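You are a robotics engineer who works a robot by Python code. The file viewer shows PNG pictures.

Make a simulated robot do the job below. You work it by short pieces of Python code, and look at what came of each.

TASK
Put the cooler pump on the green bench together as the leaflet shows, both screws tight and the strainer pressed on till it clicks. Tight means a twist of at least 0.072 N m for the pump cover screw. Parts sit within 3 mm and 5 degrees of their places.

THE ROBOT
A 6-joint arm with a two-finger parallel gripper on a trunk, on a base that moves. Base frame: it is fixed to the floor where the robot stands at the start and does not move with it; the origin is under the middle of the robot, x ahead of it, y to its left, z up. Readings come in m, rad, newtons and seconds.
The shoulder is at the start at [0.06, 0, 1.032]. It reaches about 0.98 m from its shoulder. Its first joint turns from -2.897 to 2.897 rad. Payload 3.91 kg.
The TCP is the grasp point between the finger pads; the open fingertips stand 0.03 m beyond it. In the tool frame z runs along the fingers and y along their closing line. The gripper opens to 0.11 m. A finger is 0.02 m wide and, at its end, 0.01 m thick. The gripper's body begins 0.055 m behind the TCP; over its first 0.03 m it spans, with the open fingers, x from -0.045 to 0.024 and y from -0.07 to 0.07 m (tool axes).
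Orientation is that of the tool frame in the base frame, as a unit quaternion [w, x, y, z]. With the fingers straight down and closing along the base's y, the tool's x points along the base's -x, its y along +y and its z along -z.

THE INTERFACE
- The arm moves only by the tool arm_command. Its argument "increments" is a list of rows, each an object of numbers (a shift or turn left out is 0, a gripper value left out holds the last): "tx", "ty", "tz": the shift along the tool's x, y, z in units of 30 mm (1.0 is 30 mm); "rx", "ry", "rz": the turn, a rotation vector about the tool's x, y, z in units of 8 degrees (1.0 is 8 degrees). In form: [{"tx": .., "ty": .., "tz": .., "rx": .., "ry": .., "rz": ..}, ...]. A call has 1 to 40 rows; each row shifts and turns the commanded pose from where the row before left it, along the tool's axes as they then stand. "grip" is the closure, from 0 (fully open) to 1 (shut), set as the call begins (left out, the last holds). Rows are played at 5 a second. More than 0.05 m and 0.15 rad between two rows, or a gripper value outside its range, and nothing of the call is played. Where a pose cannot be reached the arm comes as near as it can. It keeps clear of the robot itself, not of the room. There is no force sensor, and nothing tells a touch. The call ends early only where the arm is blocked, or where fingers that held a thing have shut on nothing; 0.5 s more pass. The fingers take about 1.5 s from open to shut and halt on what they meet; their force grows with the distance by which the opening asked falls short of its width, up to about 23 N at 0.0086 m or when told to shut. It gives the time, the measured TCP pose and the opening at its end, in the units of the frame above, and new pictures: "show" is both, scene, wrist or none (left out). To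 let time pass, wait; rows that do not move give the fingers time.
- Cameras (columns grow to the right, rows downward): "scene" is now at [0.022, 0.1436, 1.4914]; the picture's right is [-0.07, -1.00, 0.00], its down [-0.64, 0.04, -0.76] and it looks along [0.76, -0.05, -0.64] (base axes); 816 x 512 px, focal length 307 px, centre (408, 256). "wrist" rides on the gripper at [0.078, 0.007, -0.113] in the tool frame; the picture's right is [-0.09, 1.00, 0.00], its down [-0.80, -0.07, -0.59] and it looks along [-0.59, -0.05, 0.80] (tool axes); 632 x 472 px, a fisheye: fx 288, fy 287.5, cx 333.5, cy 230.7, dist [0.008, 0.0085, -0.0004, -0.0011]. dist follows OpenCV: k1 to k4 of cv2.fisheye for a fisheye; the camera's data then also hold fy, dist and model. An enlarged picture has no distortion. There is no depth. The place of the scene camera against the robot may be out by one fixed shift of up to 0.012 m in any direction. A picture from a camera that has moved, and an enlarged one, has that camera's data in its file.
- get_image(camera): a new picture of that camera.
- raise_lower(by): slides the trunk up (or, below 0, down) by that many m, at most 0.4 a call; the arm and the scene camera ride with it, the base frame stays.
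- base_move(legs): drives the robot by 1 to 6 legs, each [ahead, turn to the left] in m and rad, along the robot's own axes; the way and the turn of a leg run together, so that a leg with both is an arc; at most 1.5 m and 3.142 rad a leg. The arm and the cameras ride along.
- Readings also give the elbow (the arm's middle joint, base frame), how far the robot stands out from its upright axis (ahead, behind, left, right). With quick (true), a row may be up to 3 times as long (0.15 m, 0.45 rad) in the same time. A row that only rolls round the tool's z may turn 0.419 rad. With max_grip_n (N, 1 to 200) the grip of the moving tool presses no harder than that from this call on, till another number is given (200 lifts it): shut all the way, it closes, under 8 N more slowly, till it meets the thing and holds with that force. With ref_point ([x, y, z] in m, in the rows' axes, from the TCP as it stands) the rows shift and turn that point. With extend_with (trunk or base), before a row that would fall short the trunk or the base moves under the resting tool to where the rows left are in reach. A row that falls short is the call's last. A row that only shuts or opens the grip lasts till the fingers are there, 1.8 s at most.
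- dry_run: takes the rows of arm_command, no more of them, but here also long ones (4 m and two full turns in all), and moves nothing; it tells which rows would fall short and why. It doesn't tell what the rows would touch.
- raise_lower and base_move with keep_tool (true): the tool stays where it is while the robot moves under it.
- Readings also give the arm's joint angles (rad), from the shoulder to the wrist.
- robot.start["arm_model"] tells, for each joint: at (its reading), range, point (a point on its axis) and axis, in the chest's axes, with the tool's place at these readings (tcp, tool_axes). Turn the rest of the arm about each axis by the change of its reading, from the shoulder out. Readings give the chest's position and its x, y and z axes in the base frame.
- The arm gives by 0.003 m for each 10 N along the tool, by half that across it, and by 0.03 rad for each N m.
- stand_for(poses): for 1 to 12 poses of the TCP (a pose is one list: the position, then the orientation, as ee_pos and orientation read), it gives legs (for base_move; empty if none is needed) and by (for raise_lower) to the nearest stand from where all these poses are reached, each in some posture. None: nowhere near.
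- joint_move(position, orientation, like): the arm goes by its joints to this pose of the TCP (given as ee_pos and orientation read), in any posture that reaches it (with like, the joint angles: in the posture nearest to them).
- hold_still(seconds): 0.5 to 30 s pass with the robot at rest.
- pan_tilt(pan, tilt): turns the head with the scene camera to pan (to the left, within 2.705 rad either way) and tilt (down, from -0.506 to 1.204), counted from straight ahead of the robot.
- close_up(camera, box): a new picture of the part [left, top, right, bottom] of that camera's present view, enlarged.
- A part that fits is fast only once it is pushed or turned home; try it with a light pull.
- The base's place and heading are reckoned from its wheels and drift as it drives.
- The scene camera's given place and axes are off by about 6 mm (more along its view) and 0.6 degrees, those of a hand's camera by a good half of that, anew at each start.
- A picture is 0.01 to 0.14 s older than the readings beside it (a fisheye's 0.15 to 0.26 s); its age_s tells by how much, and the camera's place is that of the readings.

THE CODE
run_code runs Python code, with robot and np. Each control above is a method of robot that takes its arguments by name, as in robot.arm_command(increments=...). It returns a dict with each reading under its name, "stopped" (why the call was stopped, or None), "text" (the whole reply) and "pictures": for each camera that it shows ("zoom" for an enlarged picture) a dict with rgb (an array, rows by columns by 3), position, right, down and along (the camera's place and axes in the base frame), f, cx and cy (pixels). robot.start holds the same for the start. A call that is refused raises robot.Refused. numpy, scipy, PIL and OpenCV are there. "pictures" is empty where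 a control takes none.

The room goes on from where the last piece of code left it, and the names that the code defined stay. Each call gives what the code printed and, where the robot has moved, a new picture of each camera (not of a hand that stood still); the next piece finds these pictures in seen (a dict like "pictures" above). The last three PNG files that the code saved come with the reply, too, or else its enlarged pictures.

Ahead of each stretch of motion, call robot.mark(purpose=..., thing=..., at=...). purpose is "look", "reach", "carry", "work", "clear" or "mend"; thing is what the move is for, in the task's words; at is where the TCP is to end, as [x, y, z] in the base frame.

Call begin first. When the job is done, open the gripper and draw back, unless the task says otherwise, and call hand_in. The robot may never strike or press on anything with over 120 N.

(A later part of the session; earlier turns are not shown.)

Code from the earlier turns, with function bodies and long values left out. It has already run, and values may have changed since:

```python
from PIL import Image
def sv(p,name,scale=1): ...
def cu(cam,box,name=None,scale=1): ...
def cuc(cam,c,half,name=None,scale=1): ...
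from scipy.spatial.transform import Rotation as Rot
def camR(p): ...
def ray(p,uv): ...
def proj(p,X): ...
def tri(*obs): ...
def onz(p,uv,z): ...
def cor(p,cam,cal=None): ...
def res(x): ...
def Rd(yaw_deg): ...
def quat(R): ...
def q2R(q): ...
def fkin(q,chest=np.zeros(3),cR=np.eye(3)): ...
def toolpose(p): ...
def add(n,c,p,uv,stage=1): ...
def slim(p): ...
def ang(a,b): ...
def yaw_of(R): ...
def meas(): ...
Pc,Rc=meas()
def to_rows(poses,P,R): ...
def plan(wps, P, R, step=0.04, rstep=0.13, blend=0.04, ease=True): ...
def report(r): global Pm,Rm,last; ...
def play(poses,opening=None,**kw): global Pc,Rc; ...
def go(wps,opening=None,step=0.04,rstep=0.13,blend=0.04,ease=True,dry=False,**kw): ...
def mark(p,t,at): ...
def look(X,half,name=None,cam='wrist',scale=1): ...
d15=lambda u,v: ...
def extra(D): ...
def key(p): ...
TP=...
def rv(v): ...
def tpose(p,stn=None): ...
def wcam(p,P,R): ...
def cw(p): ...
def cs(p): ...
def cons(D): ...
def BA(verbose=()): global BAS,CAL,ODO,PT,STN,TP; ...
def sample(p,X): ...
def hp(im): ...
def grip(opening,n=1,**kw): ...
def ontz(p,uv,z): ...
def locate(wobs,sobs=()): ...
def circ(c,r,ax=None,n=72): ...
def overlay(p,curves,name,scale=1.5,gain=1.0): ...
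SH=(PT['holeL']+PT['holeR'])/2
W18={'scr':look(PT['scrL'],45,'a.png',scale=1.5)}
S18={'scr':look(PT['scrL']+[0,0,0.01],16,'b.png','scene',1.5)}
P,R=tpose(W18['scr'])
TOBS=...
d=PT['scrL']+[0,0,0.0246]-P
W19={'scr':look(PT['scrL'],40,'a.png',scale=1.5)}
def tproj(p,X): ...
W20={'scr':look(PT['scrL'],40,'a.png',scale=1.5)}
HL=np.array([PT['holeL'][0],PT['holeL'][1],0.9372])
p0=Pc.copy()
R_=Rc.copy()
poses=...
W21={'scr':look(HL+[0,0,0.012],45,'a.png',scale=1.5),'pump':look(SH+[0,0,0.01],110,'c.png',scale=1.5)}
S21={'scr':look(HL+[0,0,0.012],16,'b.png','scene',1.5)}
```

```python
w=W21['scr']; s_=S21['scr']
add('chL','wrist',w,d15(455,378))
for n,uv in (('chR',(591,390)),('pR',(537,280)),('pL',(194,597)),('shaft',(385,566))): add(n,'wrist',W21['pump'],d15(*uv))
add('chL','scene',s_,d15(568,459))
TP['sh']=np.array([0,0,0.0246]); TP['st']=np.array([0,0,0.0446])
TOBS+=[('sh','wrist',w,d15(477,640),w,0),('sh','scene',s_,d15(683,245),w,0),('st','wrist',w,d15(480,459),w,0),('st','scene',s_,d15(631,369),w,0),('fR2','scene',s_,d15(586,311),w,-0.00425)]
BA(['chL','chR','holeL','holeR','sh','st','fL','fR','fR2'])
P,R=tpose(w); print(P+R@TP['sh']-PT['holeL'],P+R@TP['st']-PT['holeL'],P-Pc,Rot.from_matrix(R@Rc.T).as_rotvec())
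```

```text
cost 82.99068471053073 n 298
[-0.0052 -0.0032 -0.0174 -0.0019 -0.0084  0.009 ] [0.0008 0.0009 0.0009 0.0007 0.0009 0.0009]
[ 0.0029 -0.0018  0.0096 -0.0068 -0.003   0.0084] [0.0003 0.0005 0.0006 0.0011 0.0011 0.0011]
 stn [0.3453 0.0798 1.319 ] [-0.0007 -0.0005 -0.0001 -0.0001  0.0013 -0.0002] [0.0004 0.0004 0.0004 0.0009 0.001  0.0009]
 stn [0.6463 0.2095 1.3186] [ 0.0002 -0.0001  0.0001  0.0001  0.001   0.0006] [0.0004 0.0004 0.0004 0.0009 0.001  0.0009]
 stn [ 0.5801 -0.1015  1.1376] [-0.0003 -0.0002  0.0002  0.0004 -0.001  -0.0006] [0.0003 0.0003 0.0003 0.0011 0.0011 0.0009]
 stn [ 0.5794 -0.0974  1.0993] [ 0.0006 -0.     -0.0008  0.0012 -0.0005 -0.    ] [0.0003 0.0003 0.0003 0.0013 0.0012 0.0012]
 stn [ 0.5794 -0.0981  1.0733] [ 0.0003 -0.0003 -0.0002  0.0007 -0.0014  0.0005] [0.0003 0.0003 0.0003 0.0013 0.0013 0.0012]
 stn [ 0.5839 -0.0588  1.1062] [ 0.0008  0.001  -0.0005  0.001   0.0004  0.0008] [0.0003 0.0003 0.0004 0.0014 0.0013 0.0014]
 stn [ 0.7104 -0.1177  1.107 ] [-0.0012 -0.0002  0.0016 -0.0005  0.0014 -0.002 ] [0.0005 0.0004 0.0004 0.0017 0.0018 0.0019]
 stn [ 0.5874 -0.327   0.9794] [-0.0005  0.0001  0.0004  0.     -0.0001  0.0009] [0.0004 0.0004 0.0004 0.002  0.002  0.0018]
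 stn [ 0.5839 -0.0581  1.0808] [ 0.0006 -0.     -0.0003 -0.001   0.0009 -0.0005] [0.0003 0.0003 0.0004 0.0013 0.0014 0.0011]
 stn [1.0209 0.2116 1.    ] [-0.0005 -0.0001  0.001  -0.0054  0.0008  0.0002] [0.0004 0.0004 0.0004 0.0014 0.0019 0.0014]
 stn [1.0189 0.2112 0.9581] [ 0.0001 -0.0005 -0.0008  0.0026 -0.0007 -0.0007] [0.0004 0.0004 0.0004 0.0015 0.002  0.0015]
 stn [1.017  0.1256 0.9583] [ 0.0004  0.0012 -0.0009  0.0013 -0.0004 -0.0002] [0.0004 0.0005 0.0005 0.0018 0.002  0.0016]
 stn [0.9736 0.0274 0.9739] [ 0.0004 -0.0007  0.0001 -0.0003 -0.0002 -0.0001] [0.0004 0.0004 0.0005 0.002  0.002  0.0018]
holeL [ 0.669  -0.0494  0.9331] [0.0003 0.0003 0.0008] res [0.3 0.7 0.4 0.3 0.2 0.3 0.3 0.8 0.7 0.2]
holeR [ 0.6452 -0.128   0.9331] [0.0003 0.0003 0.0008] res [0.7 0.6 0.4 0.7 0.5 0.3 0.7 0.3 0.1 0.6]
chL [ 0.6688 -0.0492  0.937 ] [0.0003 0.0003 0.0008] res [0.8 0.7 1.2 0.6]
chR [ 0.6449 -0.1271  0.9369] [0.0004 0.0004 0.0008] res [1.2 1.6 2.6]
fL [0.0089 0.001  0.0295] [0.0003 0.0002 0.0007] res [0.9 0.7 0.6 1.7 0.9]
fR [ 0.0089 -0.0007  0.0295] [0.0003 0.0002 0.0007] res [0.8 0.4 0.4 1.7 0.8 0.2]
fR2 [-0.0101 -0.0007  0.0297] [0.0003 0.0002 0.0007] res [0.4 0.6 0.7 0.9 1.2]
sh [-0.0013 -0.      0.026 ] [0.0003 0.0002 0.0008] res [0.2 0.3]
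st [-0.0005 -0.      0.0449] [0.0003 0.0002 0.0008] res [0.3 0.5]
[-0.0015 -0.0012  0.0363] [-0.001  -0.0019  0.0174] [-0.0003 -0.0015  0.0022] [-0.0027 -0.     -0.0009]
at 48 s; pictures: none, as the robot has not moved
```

```python
HL=np.array([PT['holeL'][0],PT['holeL'][1],0.9371]); HR=np.array([PT['holeR'][0],PT['holeR'][1],0.9371])
go([(Pc+[0.0009,0.0013,-0.0110],Rc)],step=0.008)
def shots(H,dz=0.006,half=30):
    w=look(H+[0,0,dz],half,'a.png',scale=1.5); s=look(H+[0,0,dz],16,None,'scene')
    im=Image.fromarray(s['rgb'][128:384,248:568]).resize((1280,1024),Image.LANCZOS); im.save('b.png'); return w,s
s4=lambda u,v:((u+0.5)/4-0.5+248,(v+0.5)/4-0.5+128)
i4=lambda uv:(np.array(uv)-[248,128]+0.5)*4-0.5
w,s_=shots(HL); W22,S22=w,s_
print(tproj(w,[TP['sh'],TP['st']])*1.5,proj(cw(w),HL)*1.5,i4(proj(cs(s_),[HL,Pm+Rm@TP['sh'],Pm+Rm@TP['st']])))
```

```text
t 49.4 stopped None open 0.0085 q [0.424, 0.19, 0.0, 2.15, 0.0, 0.799, -2.885] trunk [-0.457, 0.153]
 cmd [ 0.6695 -0.0488  0.9822] 127.0 meas [ 0.6699 -0.0507  0.981 ] 127.04 err mm [ 0.46 -1.9  -1.22] rot err [-0.0025 -0.0011  0.0007] ee [0.6687, -0.05, 0.982]
[[474.5914 600.4849]
 [477.9117 378.7955]] [[481.8327 414.9332]] [[595.8526 642.1765]
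 [733.2814 315.4954]
 [600.3213 637.1047]]
at 49 s; pictures: scene, wrist, a.png, b.png
```

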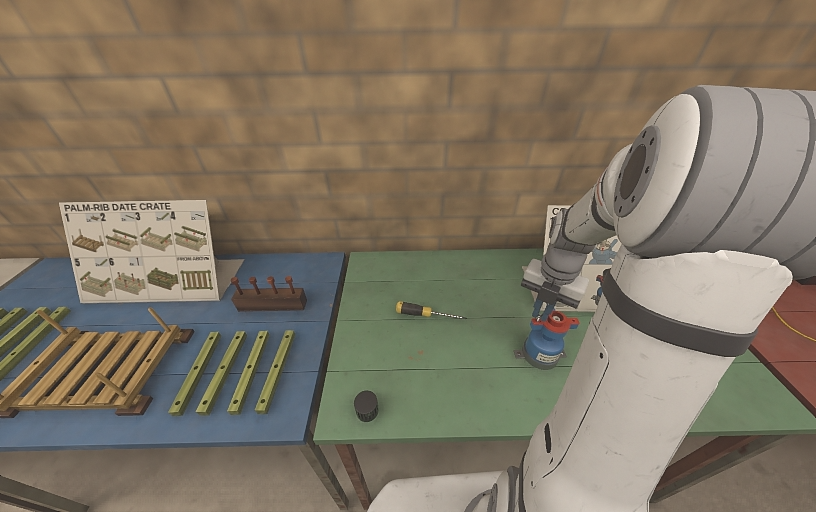

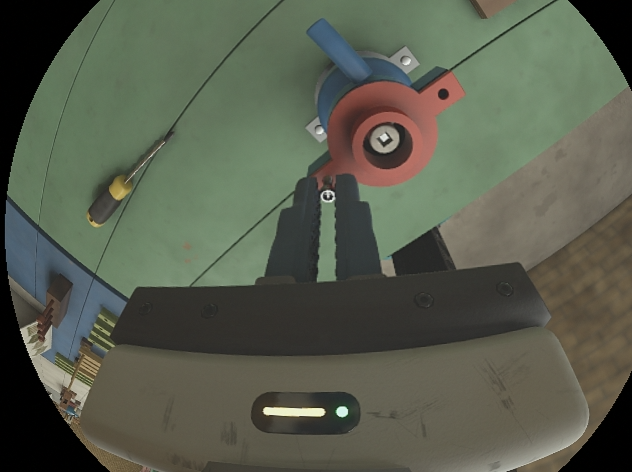

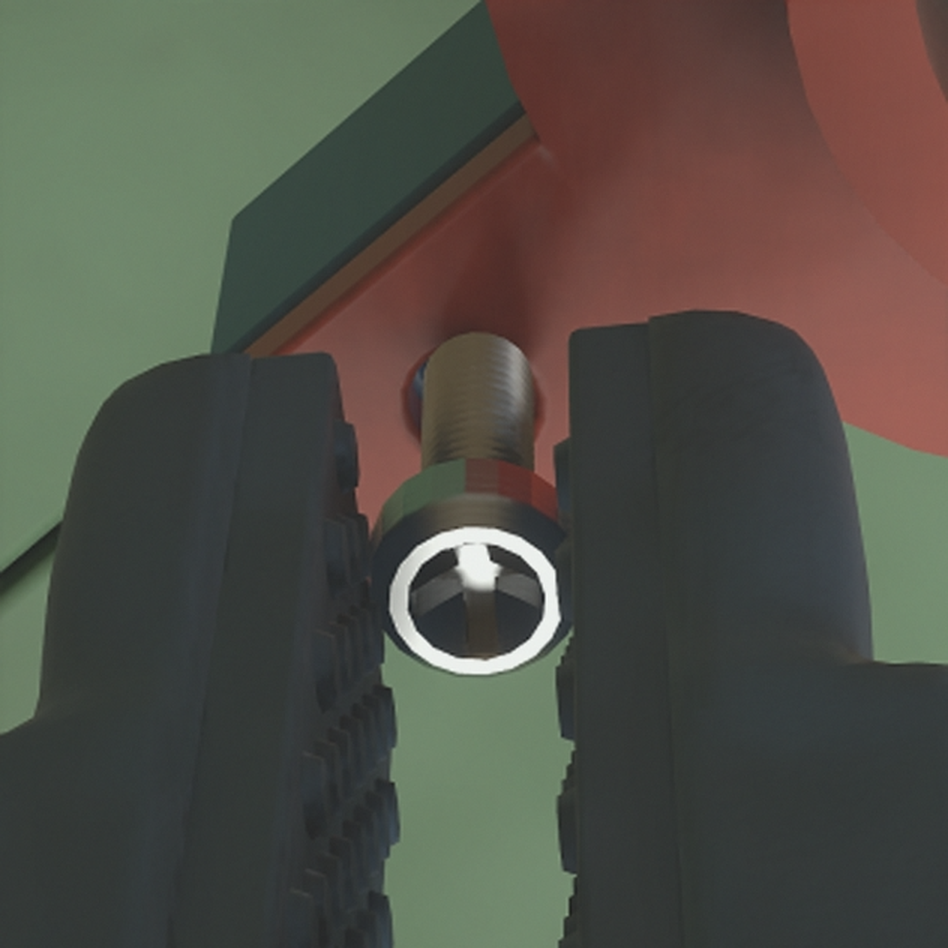

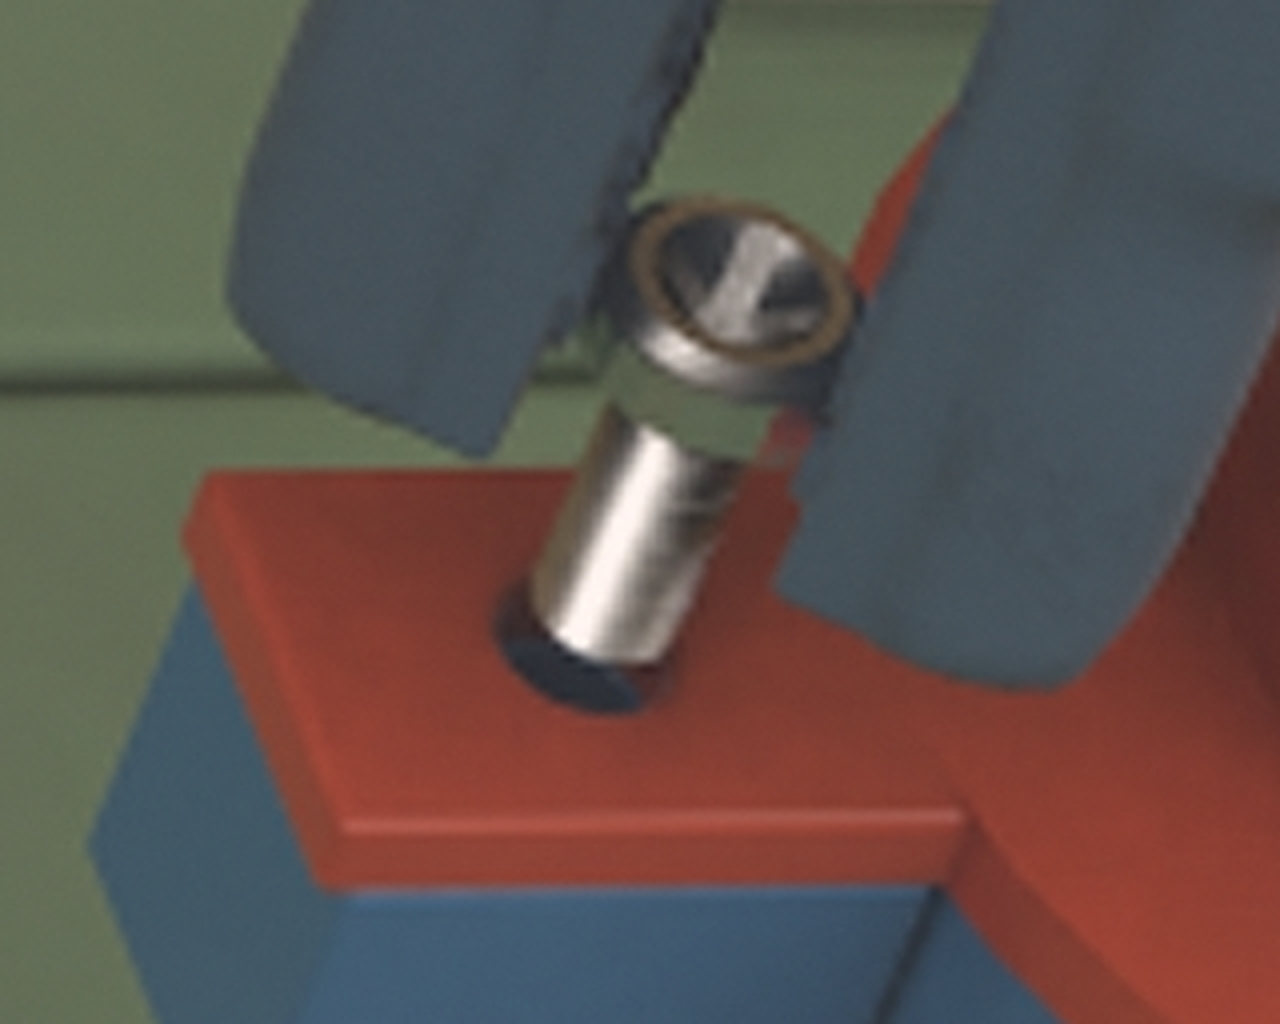

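```python
def rel(w,s,aw,as_,bw,bs):
    A=tri((cw(w),aw),(cs(s),as_)); B=tri((cw(w),bw),(cs(s),bs)); return A[0]-B[0],A[1],B[1]
print(rel(W22,S22,d15(478,381),s4(610,603),d15(473,400),s4(590,642)))
print(rel(W22,S22,d15(475,600.5),s4(742,283),d15(473,400),s4(590,642)))
print(PT['chL']-PT['holeL'])
```

```text
(array([ 0.0006, -0.0012,  0.0008]), [0.0001, 0.0001], [0.0001, 0.0001])
(array([ 0.0001, -0.0006,  0.0195]), [0.0001, 0.0001], [0.0001, 0.0001])
[-0.0001  0.0002  0.0038]
at 49 s; pictures: none, as the robot has not moved
```

```python
p0=Pc+[-0.0004,0.0009,0]
play([(p0,Rc),(p0+[0,0,-0.0003],Rc),(p0+[0,0,-0.002],Rc),(p0+[0,0,-0.0045],Rc),(p0+[0,0,-0.007],Rc)])
w,s_=shots(HL); W23,S23=w,s_
print(tproj(w,[TP['sh'],TP['st']])*1.5,proj(cw(w),HL)*1.5,i4(proj(cs(s_),[HL,Pm+Rm@TP['sh'],Pm+Rm@TP['st']])))
```

```text
t 50.6 stopped None open 0.0085 q [0.422, 0.197, 0.0, 2.159, 0.0, 0.782, -2.883] trunk [-0.457, 0.153]
 cmd [ 0.6691 -0.0479  0.9752] 127.0 meas [ 0.6713 -0.048   0.976 ] 127.04 err mm [ 2.18 -0.1   0.83] rot err [-0.0026 -0.0022  0.0006] ee [0.6695, -0.0496, 0.9765]
[[411.2914 586.9849]
 [414.6117 365.2955]] [[472.2742 419.2653]] [[594.5006 642.0181]
 [605.1775 394.8529]
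 [474.9595 712.9195]]
at 51 s; pictures: scene, wrist, a.png, b.png
```

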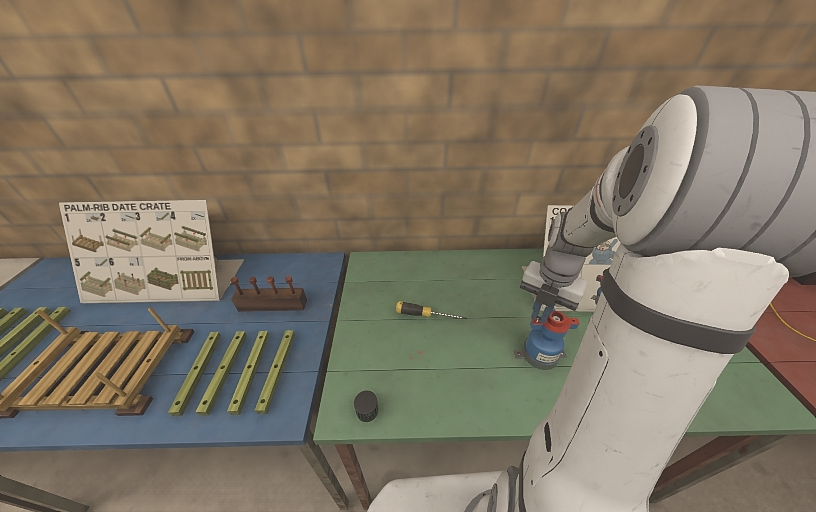

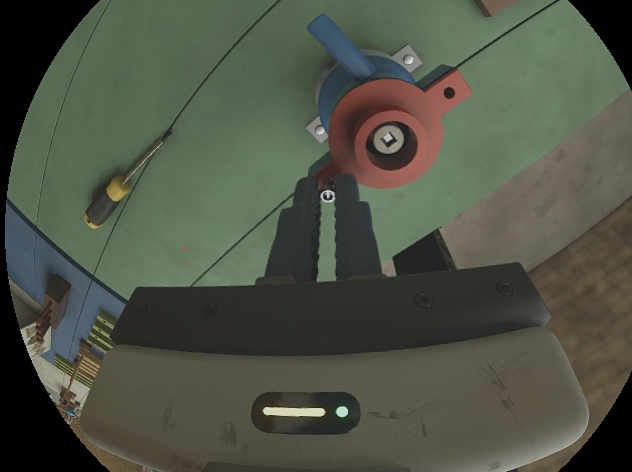

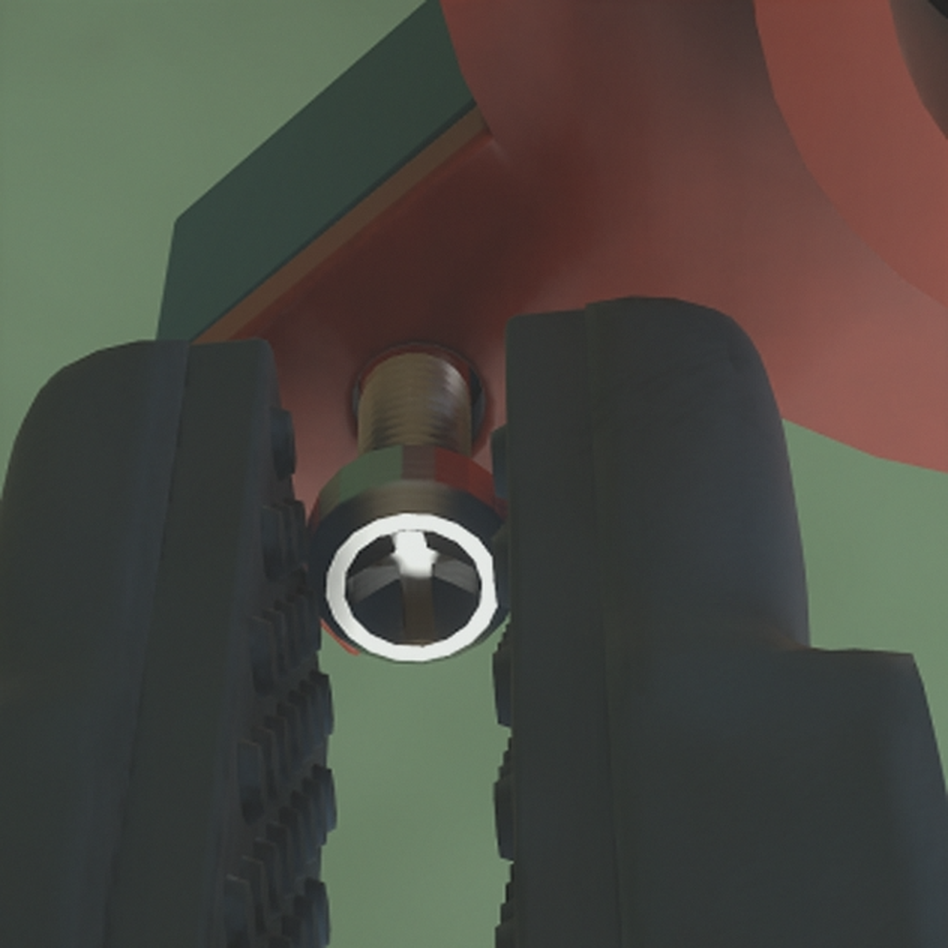

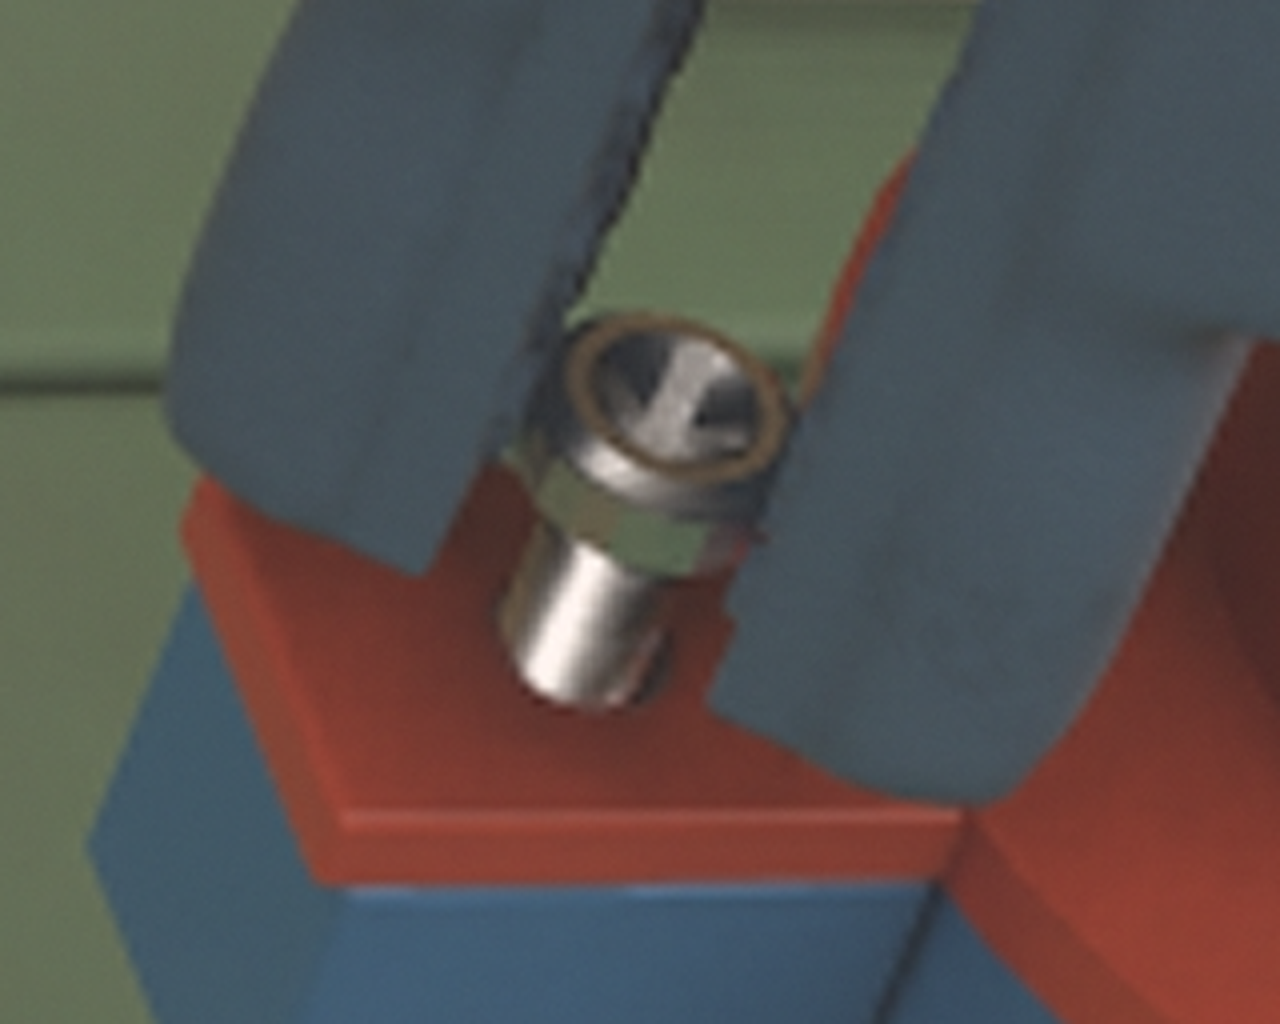

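```python
print(rel(W23,S23,d15(412,587),s4(677,395),d15(420,404),s4(590,642)))
def hgt(s,uv,H,ref=None):
    # height of a point on the vertical through H, from one scene picture
    zs=np.linspace(-0.005,0.06,651); q=proj(cs(s),H+zs[:,None]*np.array([0,0,1.]))
    if ref is not None: q=q+(np.array(ref)-proj(cs(s),H)[0])
    d=np.linalg.norm(q-uv,axis=1); return round(zs[d.argmin()]*1000,2),round(d.min()/6.3,2)
print(hgt(S23,s4(677,395),HL,s4(590,642)),hgt(S22,s4(742,283),HL,s4(590,642)))
```

```text
(array([-0.0003,  0.001 ,  0.0146]), [0.001, 0.001], [0.0011, 0.0011])
(np.float64(13.5), np.float64(0.59)) (np.float64(20.1), np.float64(0.08))
at 51 s; pictures: none, as the robot has not moved
```

```python
p0=Pc+[-0.0001,-0.0004,0]
play([(p0+[0,0,-0.0015],Rc),(p0+[0,0,-0.003],Rc)])
w,s_=shots(HL); W24,S24=w,s_
print(tproj(w,[TP['sh'],TP['st']])*1.5,proj(cw(w),HL)*1.5,i4(proj(cs(s_),[HL,Pm+Rm@TP['sh'],Pm+Rm@TP['st']])))
```

```text
t 51.4 stopped None open 0.0085 q [0.422, 0.204, 0.0, 2.162, -0.002, 0.771, -2.882] trunk [-0.457, 0.153]
 cmd [ 0.669  -0.0483  0.9722] 127.0 meas [ 0.6691 -0.0483  0.9726] 127.09 err mm [0.09 0.01 0.44] rot err [-0.0022 -0.0001  0.0015] ee [0.6683, -0.0487, 0.9729]
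[[461.8414 561.7849]
 [465.1617 340.0955]] [[475.6303 410.2974]] [[593.6748 643.4712]
 [625.164  503.7829]
 [495.1216 820.5204]]
at 51 s; pictures: scene, wrist, a.png, b.png
```

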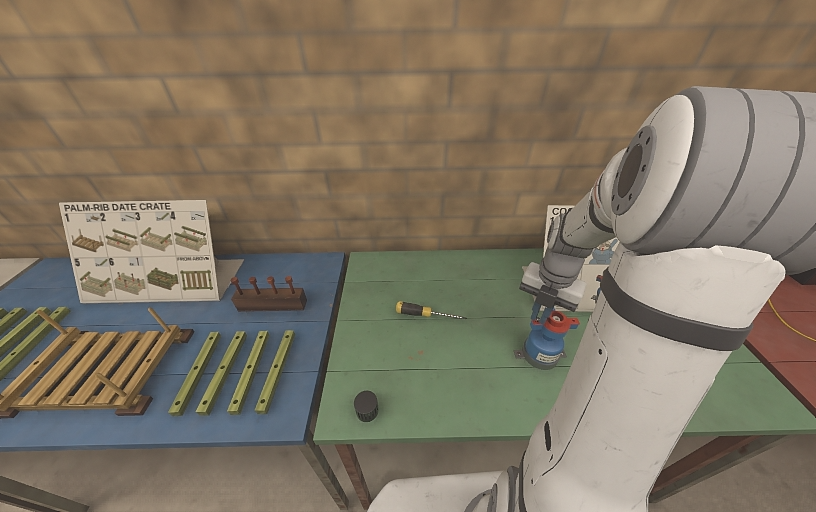

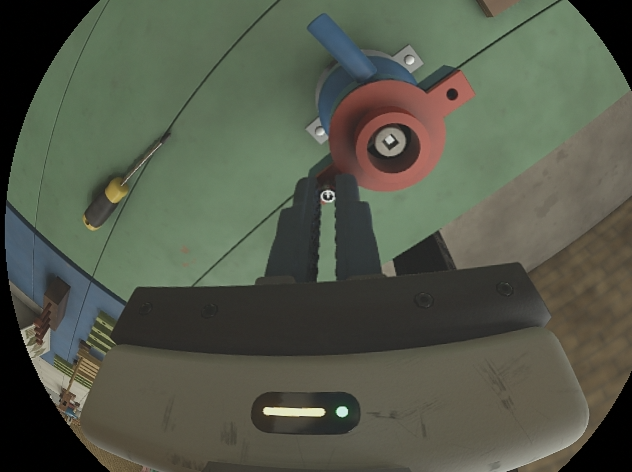

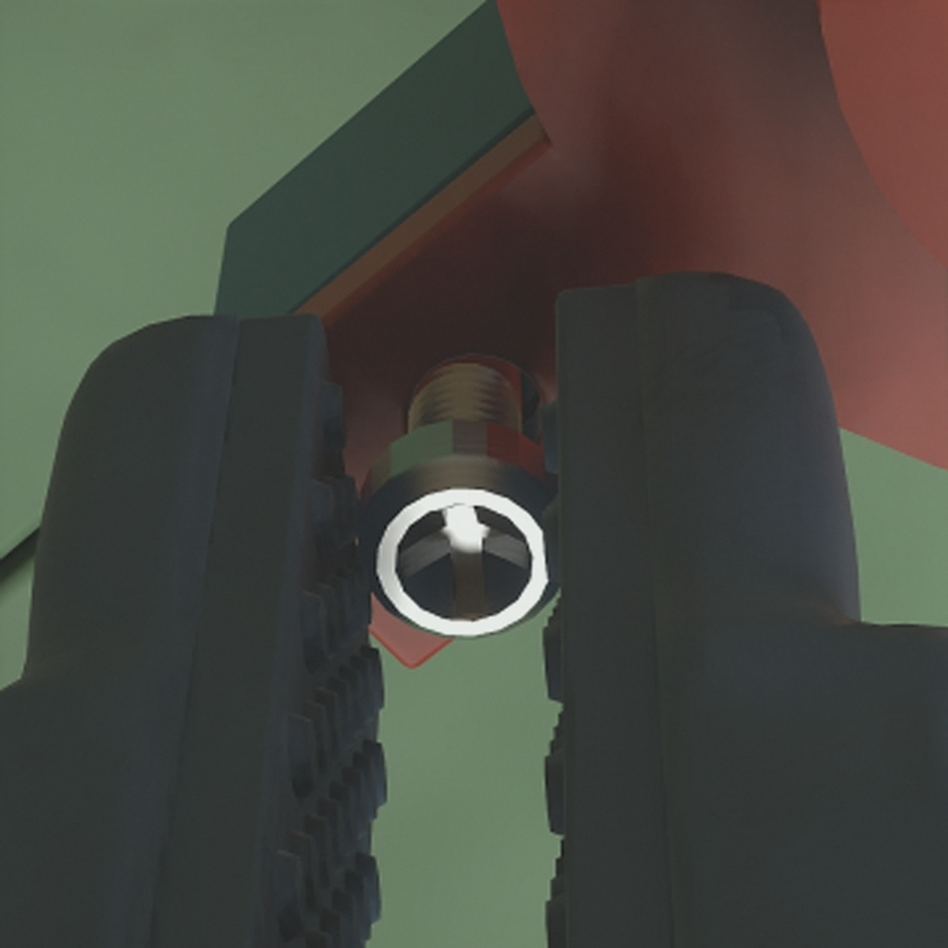

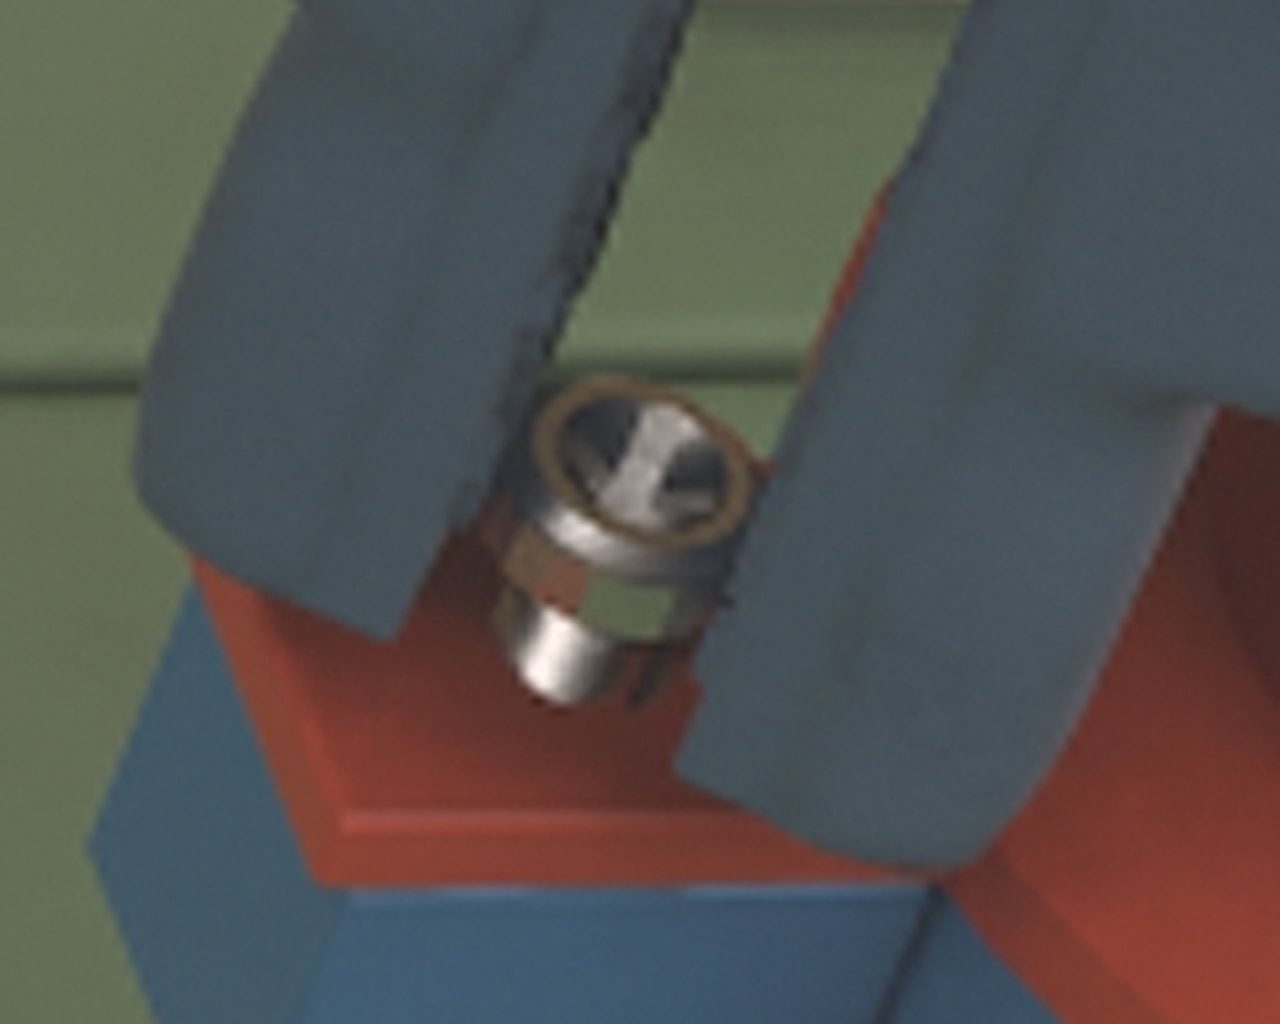

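```python
print(hgt(S24,s4(643,461),HL,s4(590,642)))
p0=Pc+Rc@[0.0001,0.0003,0]
play([(p0+[0,0,-0.002],Rc),(p0+[0,0,-0.004],Rc),(p0+[0,0,-0.0055],Rc)])
w,s_=shots(HL); W25,S25=w,s_
print(tproj(w,[TP['sh'],TP['st']])*1.5,proj(cw(w),HL)*1.5,i4(proj(cs(s_),[HL,Pm+Rm@TP['sh'],Pm+Rm@TP['st']])))
```

```text
(np.float64(9.7), np.float64(0.83))
t 52.3 stopped None open 0.0083 q [0.422, 0.209, 0.0, 2.166, -0.005, 0.763, -2.88] trunk [-0.457, 0.153]
 cmd [ 0.6688 -0.0486  0.9667] 127.0 meas [ 0.6698 -0.0497  0.9695] 127.1 err mm [ 1.04 -1.09  2.77] rot err [-0.0053 -0.0017  0.0017] ee [0.669, -0.0483, 0.9692]
[[461.8414 498.4849]
 [465.1617 276.7955]] [[473.8233 415.4498]] [[582.4875 639.2502]
 [611.155  528.5155]
 [483.1112 842.3294]]
at 52 s; pictures: scene, wrist, a.png, b.png
```

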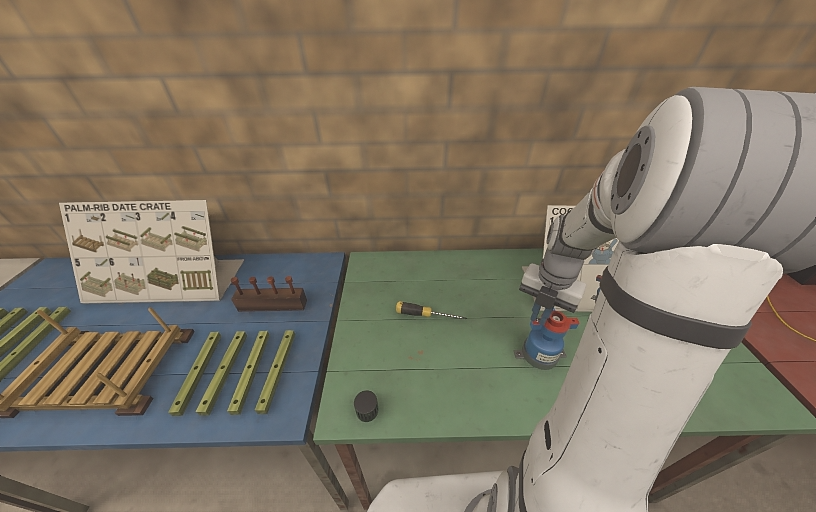

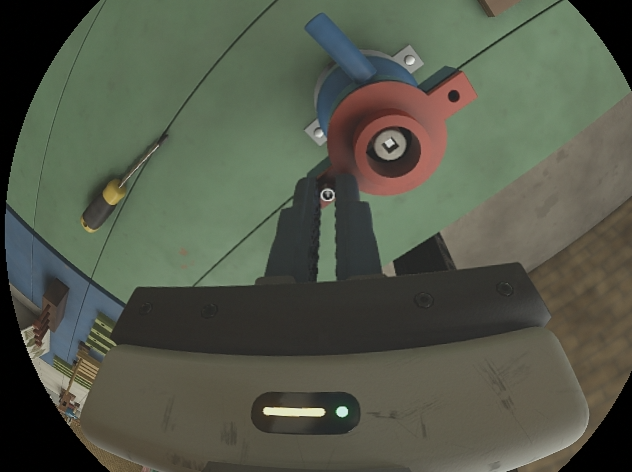

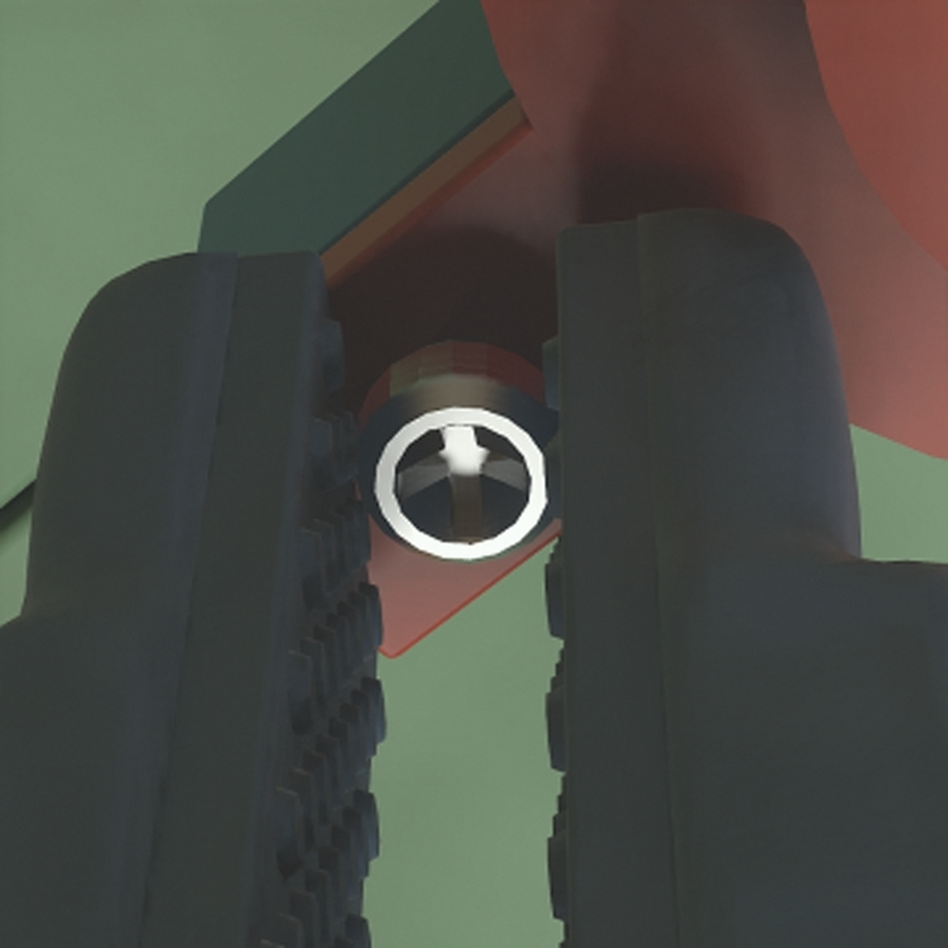

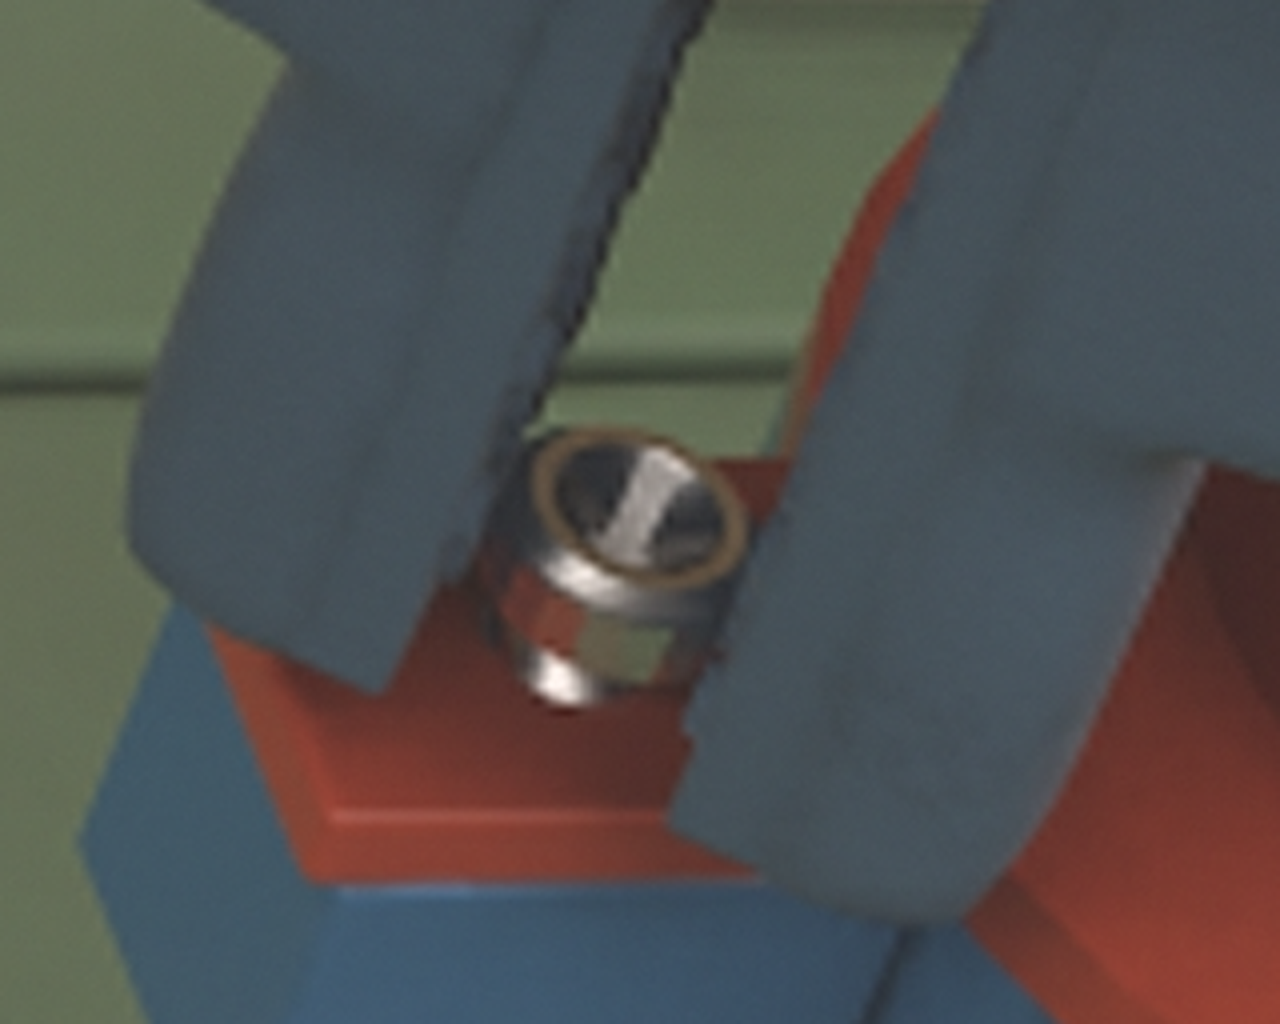

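```python
print(hgt(S25,s4(640,508),HL,s4(578,640)))
def roll(deg,dz=0.0,opening=None,maxstep=23.5,dxy=(0,0),lead=0,**kw):
    n=1
    while True:
        w=np.array([min(1,0.5*(i+1),0.5*(n-i)) for i in range(n)])
        if w.sum()*maxstep>=abs(deg): break
        n+=1
    f=np.cumsum(w)/w.sum()
    poses=[(Pc.copy(),Rc.copy())]*lead+[(Pc+np.array([dxy[0],dxy[1],dz])*u,Rc@rv([0,0,np.radians(deg)*u])) for u in f]
    return play(poses,opening,**kw)
mark('work','pump cover screw',Pc)
try:
    roll(330,dz=0.0002)
except robot.Refused as e:
    print('refused',e); roll(330)
w,s_=shots(HL); W26,S26=w,s_
print(tproj(w,[TP['sh']])*1.5,proj(cw(w),HL)*1.5,i4(proj(cs(s_),[HL,Pm+Rm@TP['sh']])))
```

```text
(np.float64(7.6), np.float64(0.26))
t 55.9 stopped None open 0.0083 q [0.424, 0.216, 0.0, 2.161, -0.002, 0.77, 2.873] trunk [-0.457, 0.153]
 cmd [ 0.6688 -0.0486  0.9669] 157.0 meas [ 0.6698 -0.0489  0.9687] 157.21 err mm [ 1.02 -0.3   1.83] rot err [0.0028 0.0063 0.0036] ee [0.6688, -0.0498, 0.9684]
[[461.8414 498.4849]] [[480.4089 412.1208]] [[588.0818 636.2284]
 [611.3361 555.6072]]
at 56 s; pictures: scene, wrist, a.png, b.png
```

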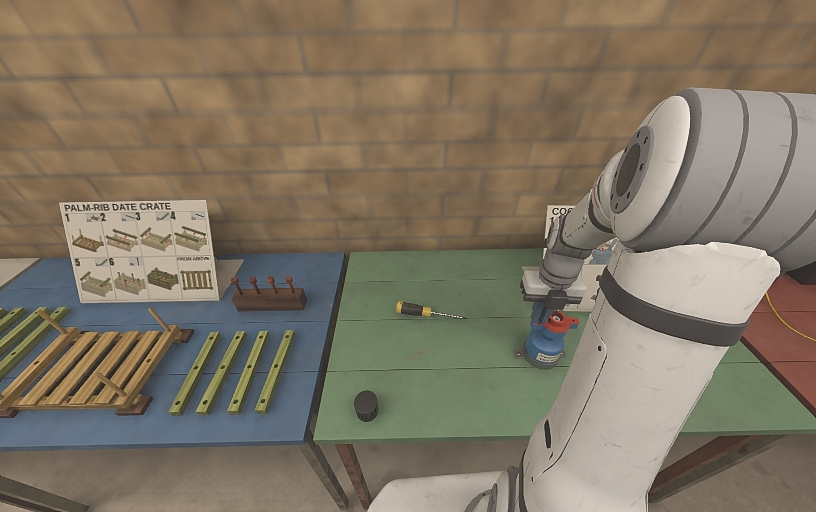

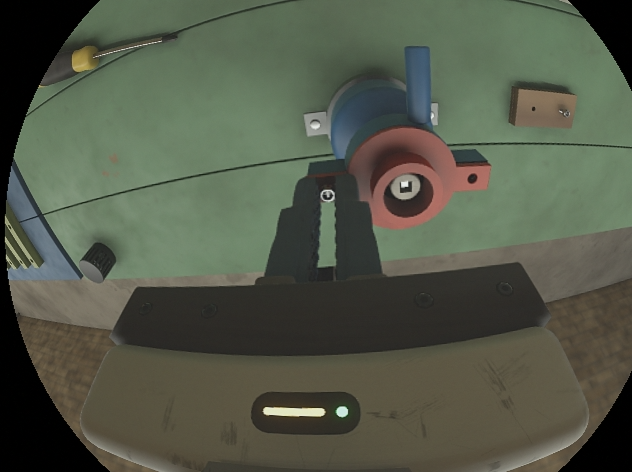

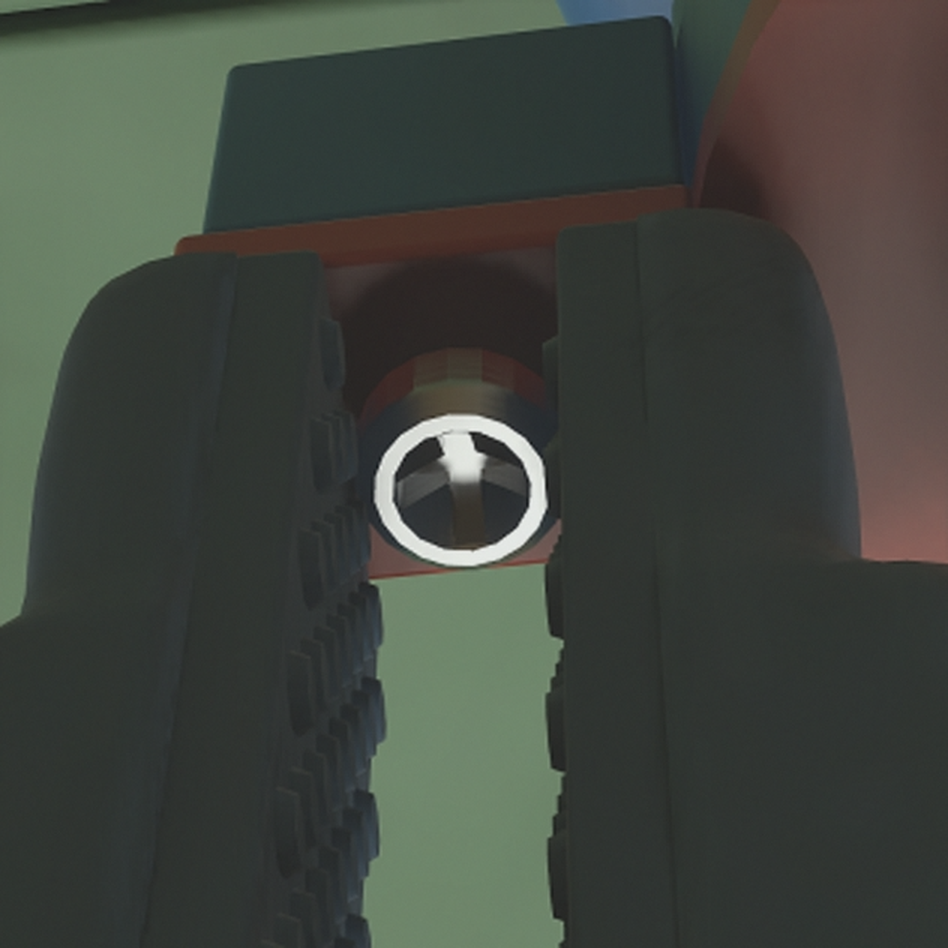

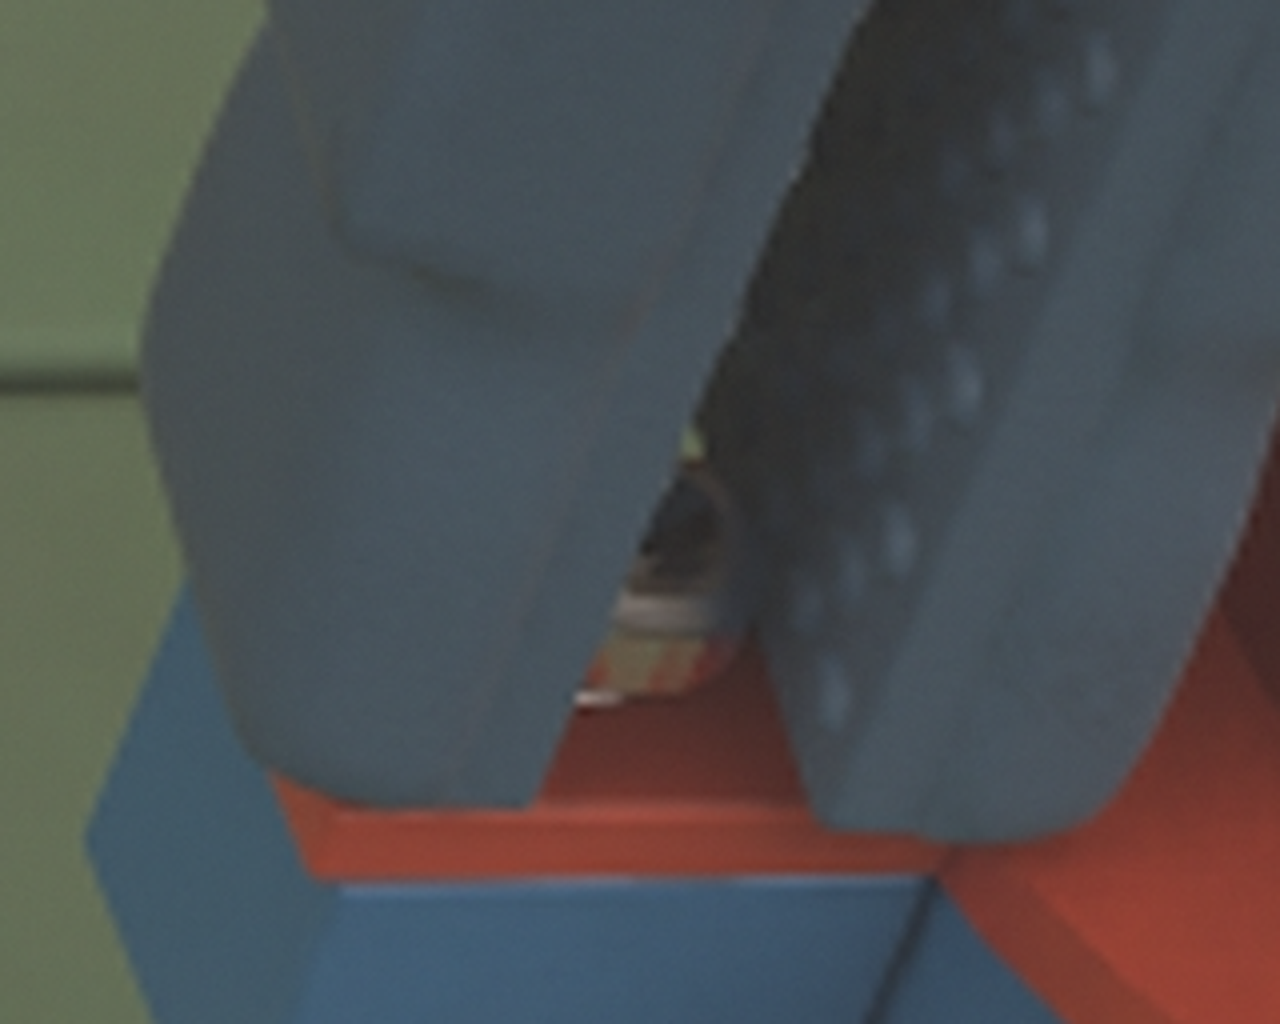

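```python
def back(deg,z,xy=None,opening=0.0135):
    p=Pc.copy(); p[2]=z
    if xy is not None: p[:2]=xy
    n=1
    while True:
        w=np.array([min(1,0.5*(i+1),0.5*(n-i)) for i in range(n)])
        if w.sum()*23.5>=abs(deg): break
        n+=1
    f=np.cumsum(w)/w.sum()
    poses=[(p,Rc.copy())]*3+[(p,Rc@rv([0,0,-np.radians(deg)*u])) for u in f]
    return play(poses,opening)
back(333,0.9678)
w,s_=shots(HL); W27,S27=w,s_
W27p=look(SH+[0,0,0.01],110,'c.png',scale=1.5)
print(tproj(w,[[0,0,0.0246]])*1.5,proj(cw(w),HL)*1.5,i4(proj(cs(s_),[HL])))
```

```text
t 60.4 stopped None open 0.013 q [0.422, 0.216, 0.0, 2.164, -0.003, 0.761, -2.932] trunk [-0.457, 0.153]
 cmd [ 0.6688 -0.0486  0.9678] 130.0 meas [ 0.6709 -0.0496  0.9676] 129.99 err mm [ 2.08 -0.98 -0.23] rot err [-0.0029  0.0014 -0.0001] ee [0.6703, -0.0501, 0.9675]
[[445.6056 450.3178]] [[480.3967 407.1173]] [[591.8552 640.5926]]
at 60 s; pictures: scene, wrist, a.png, b.png, c.png
```

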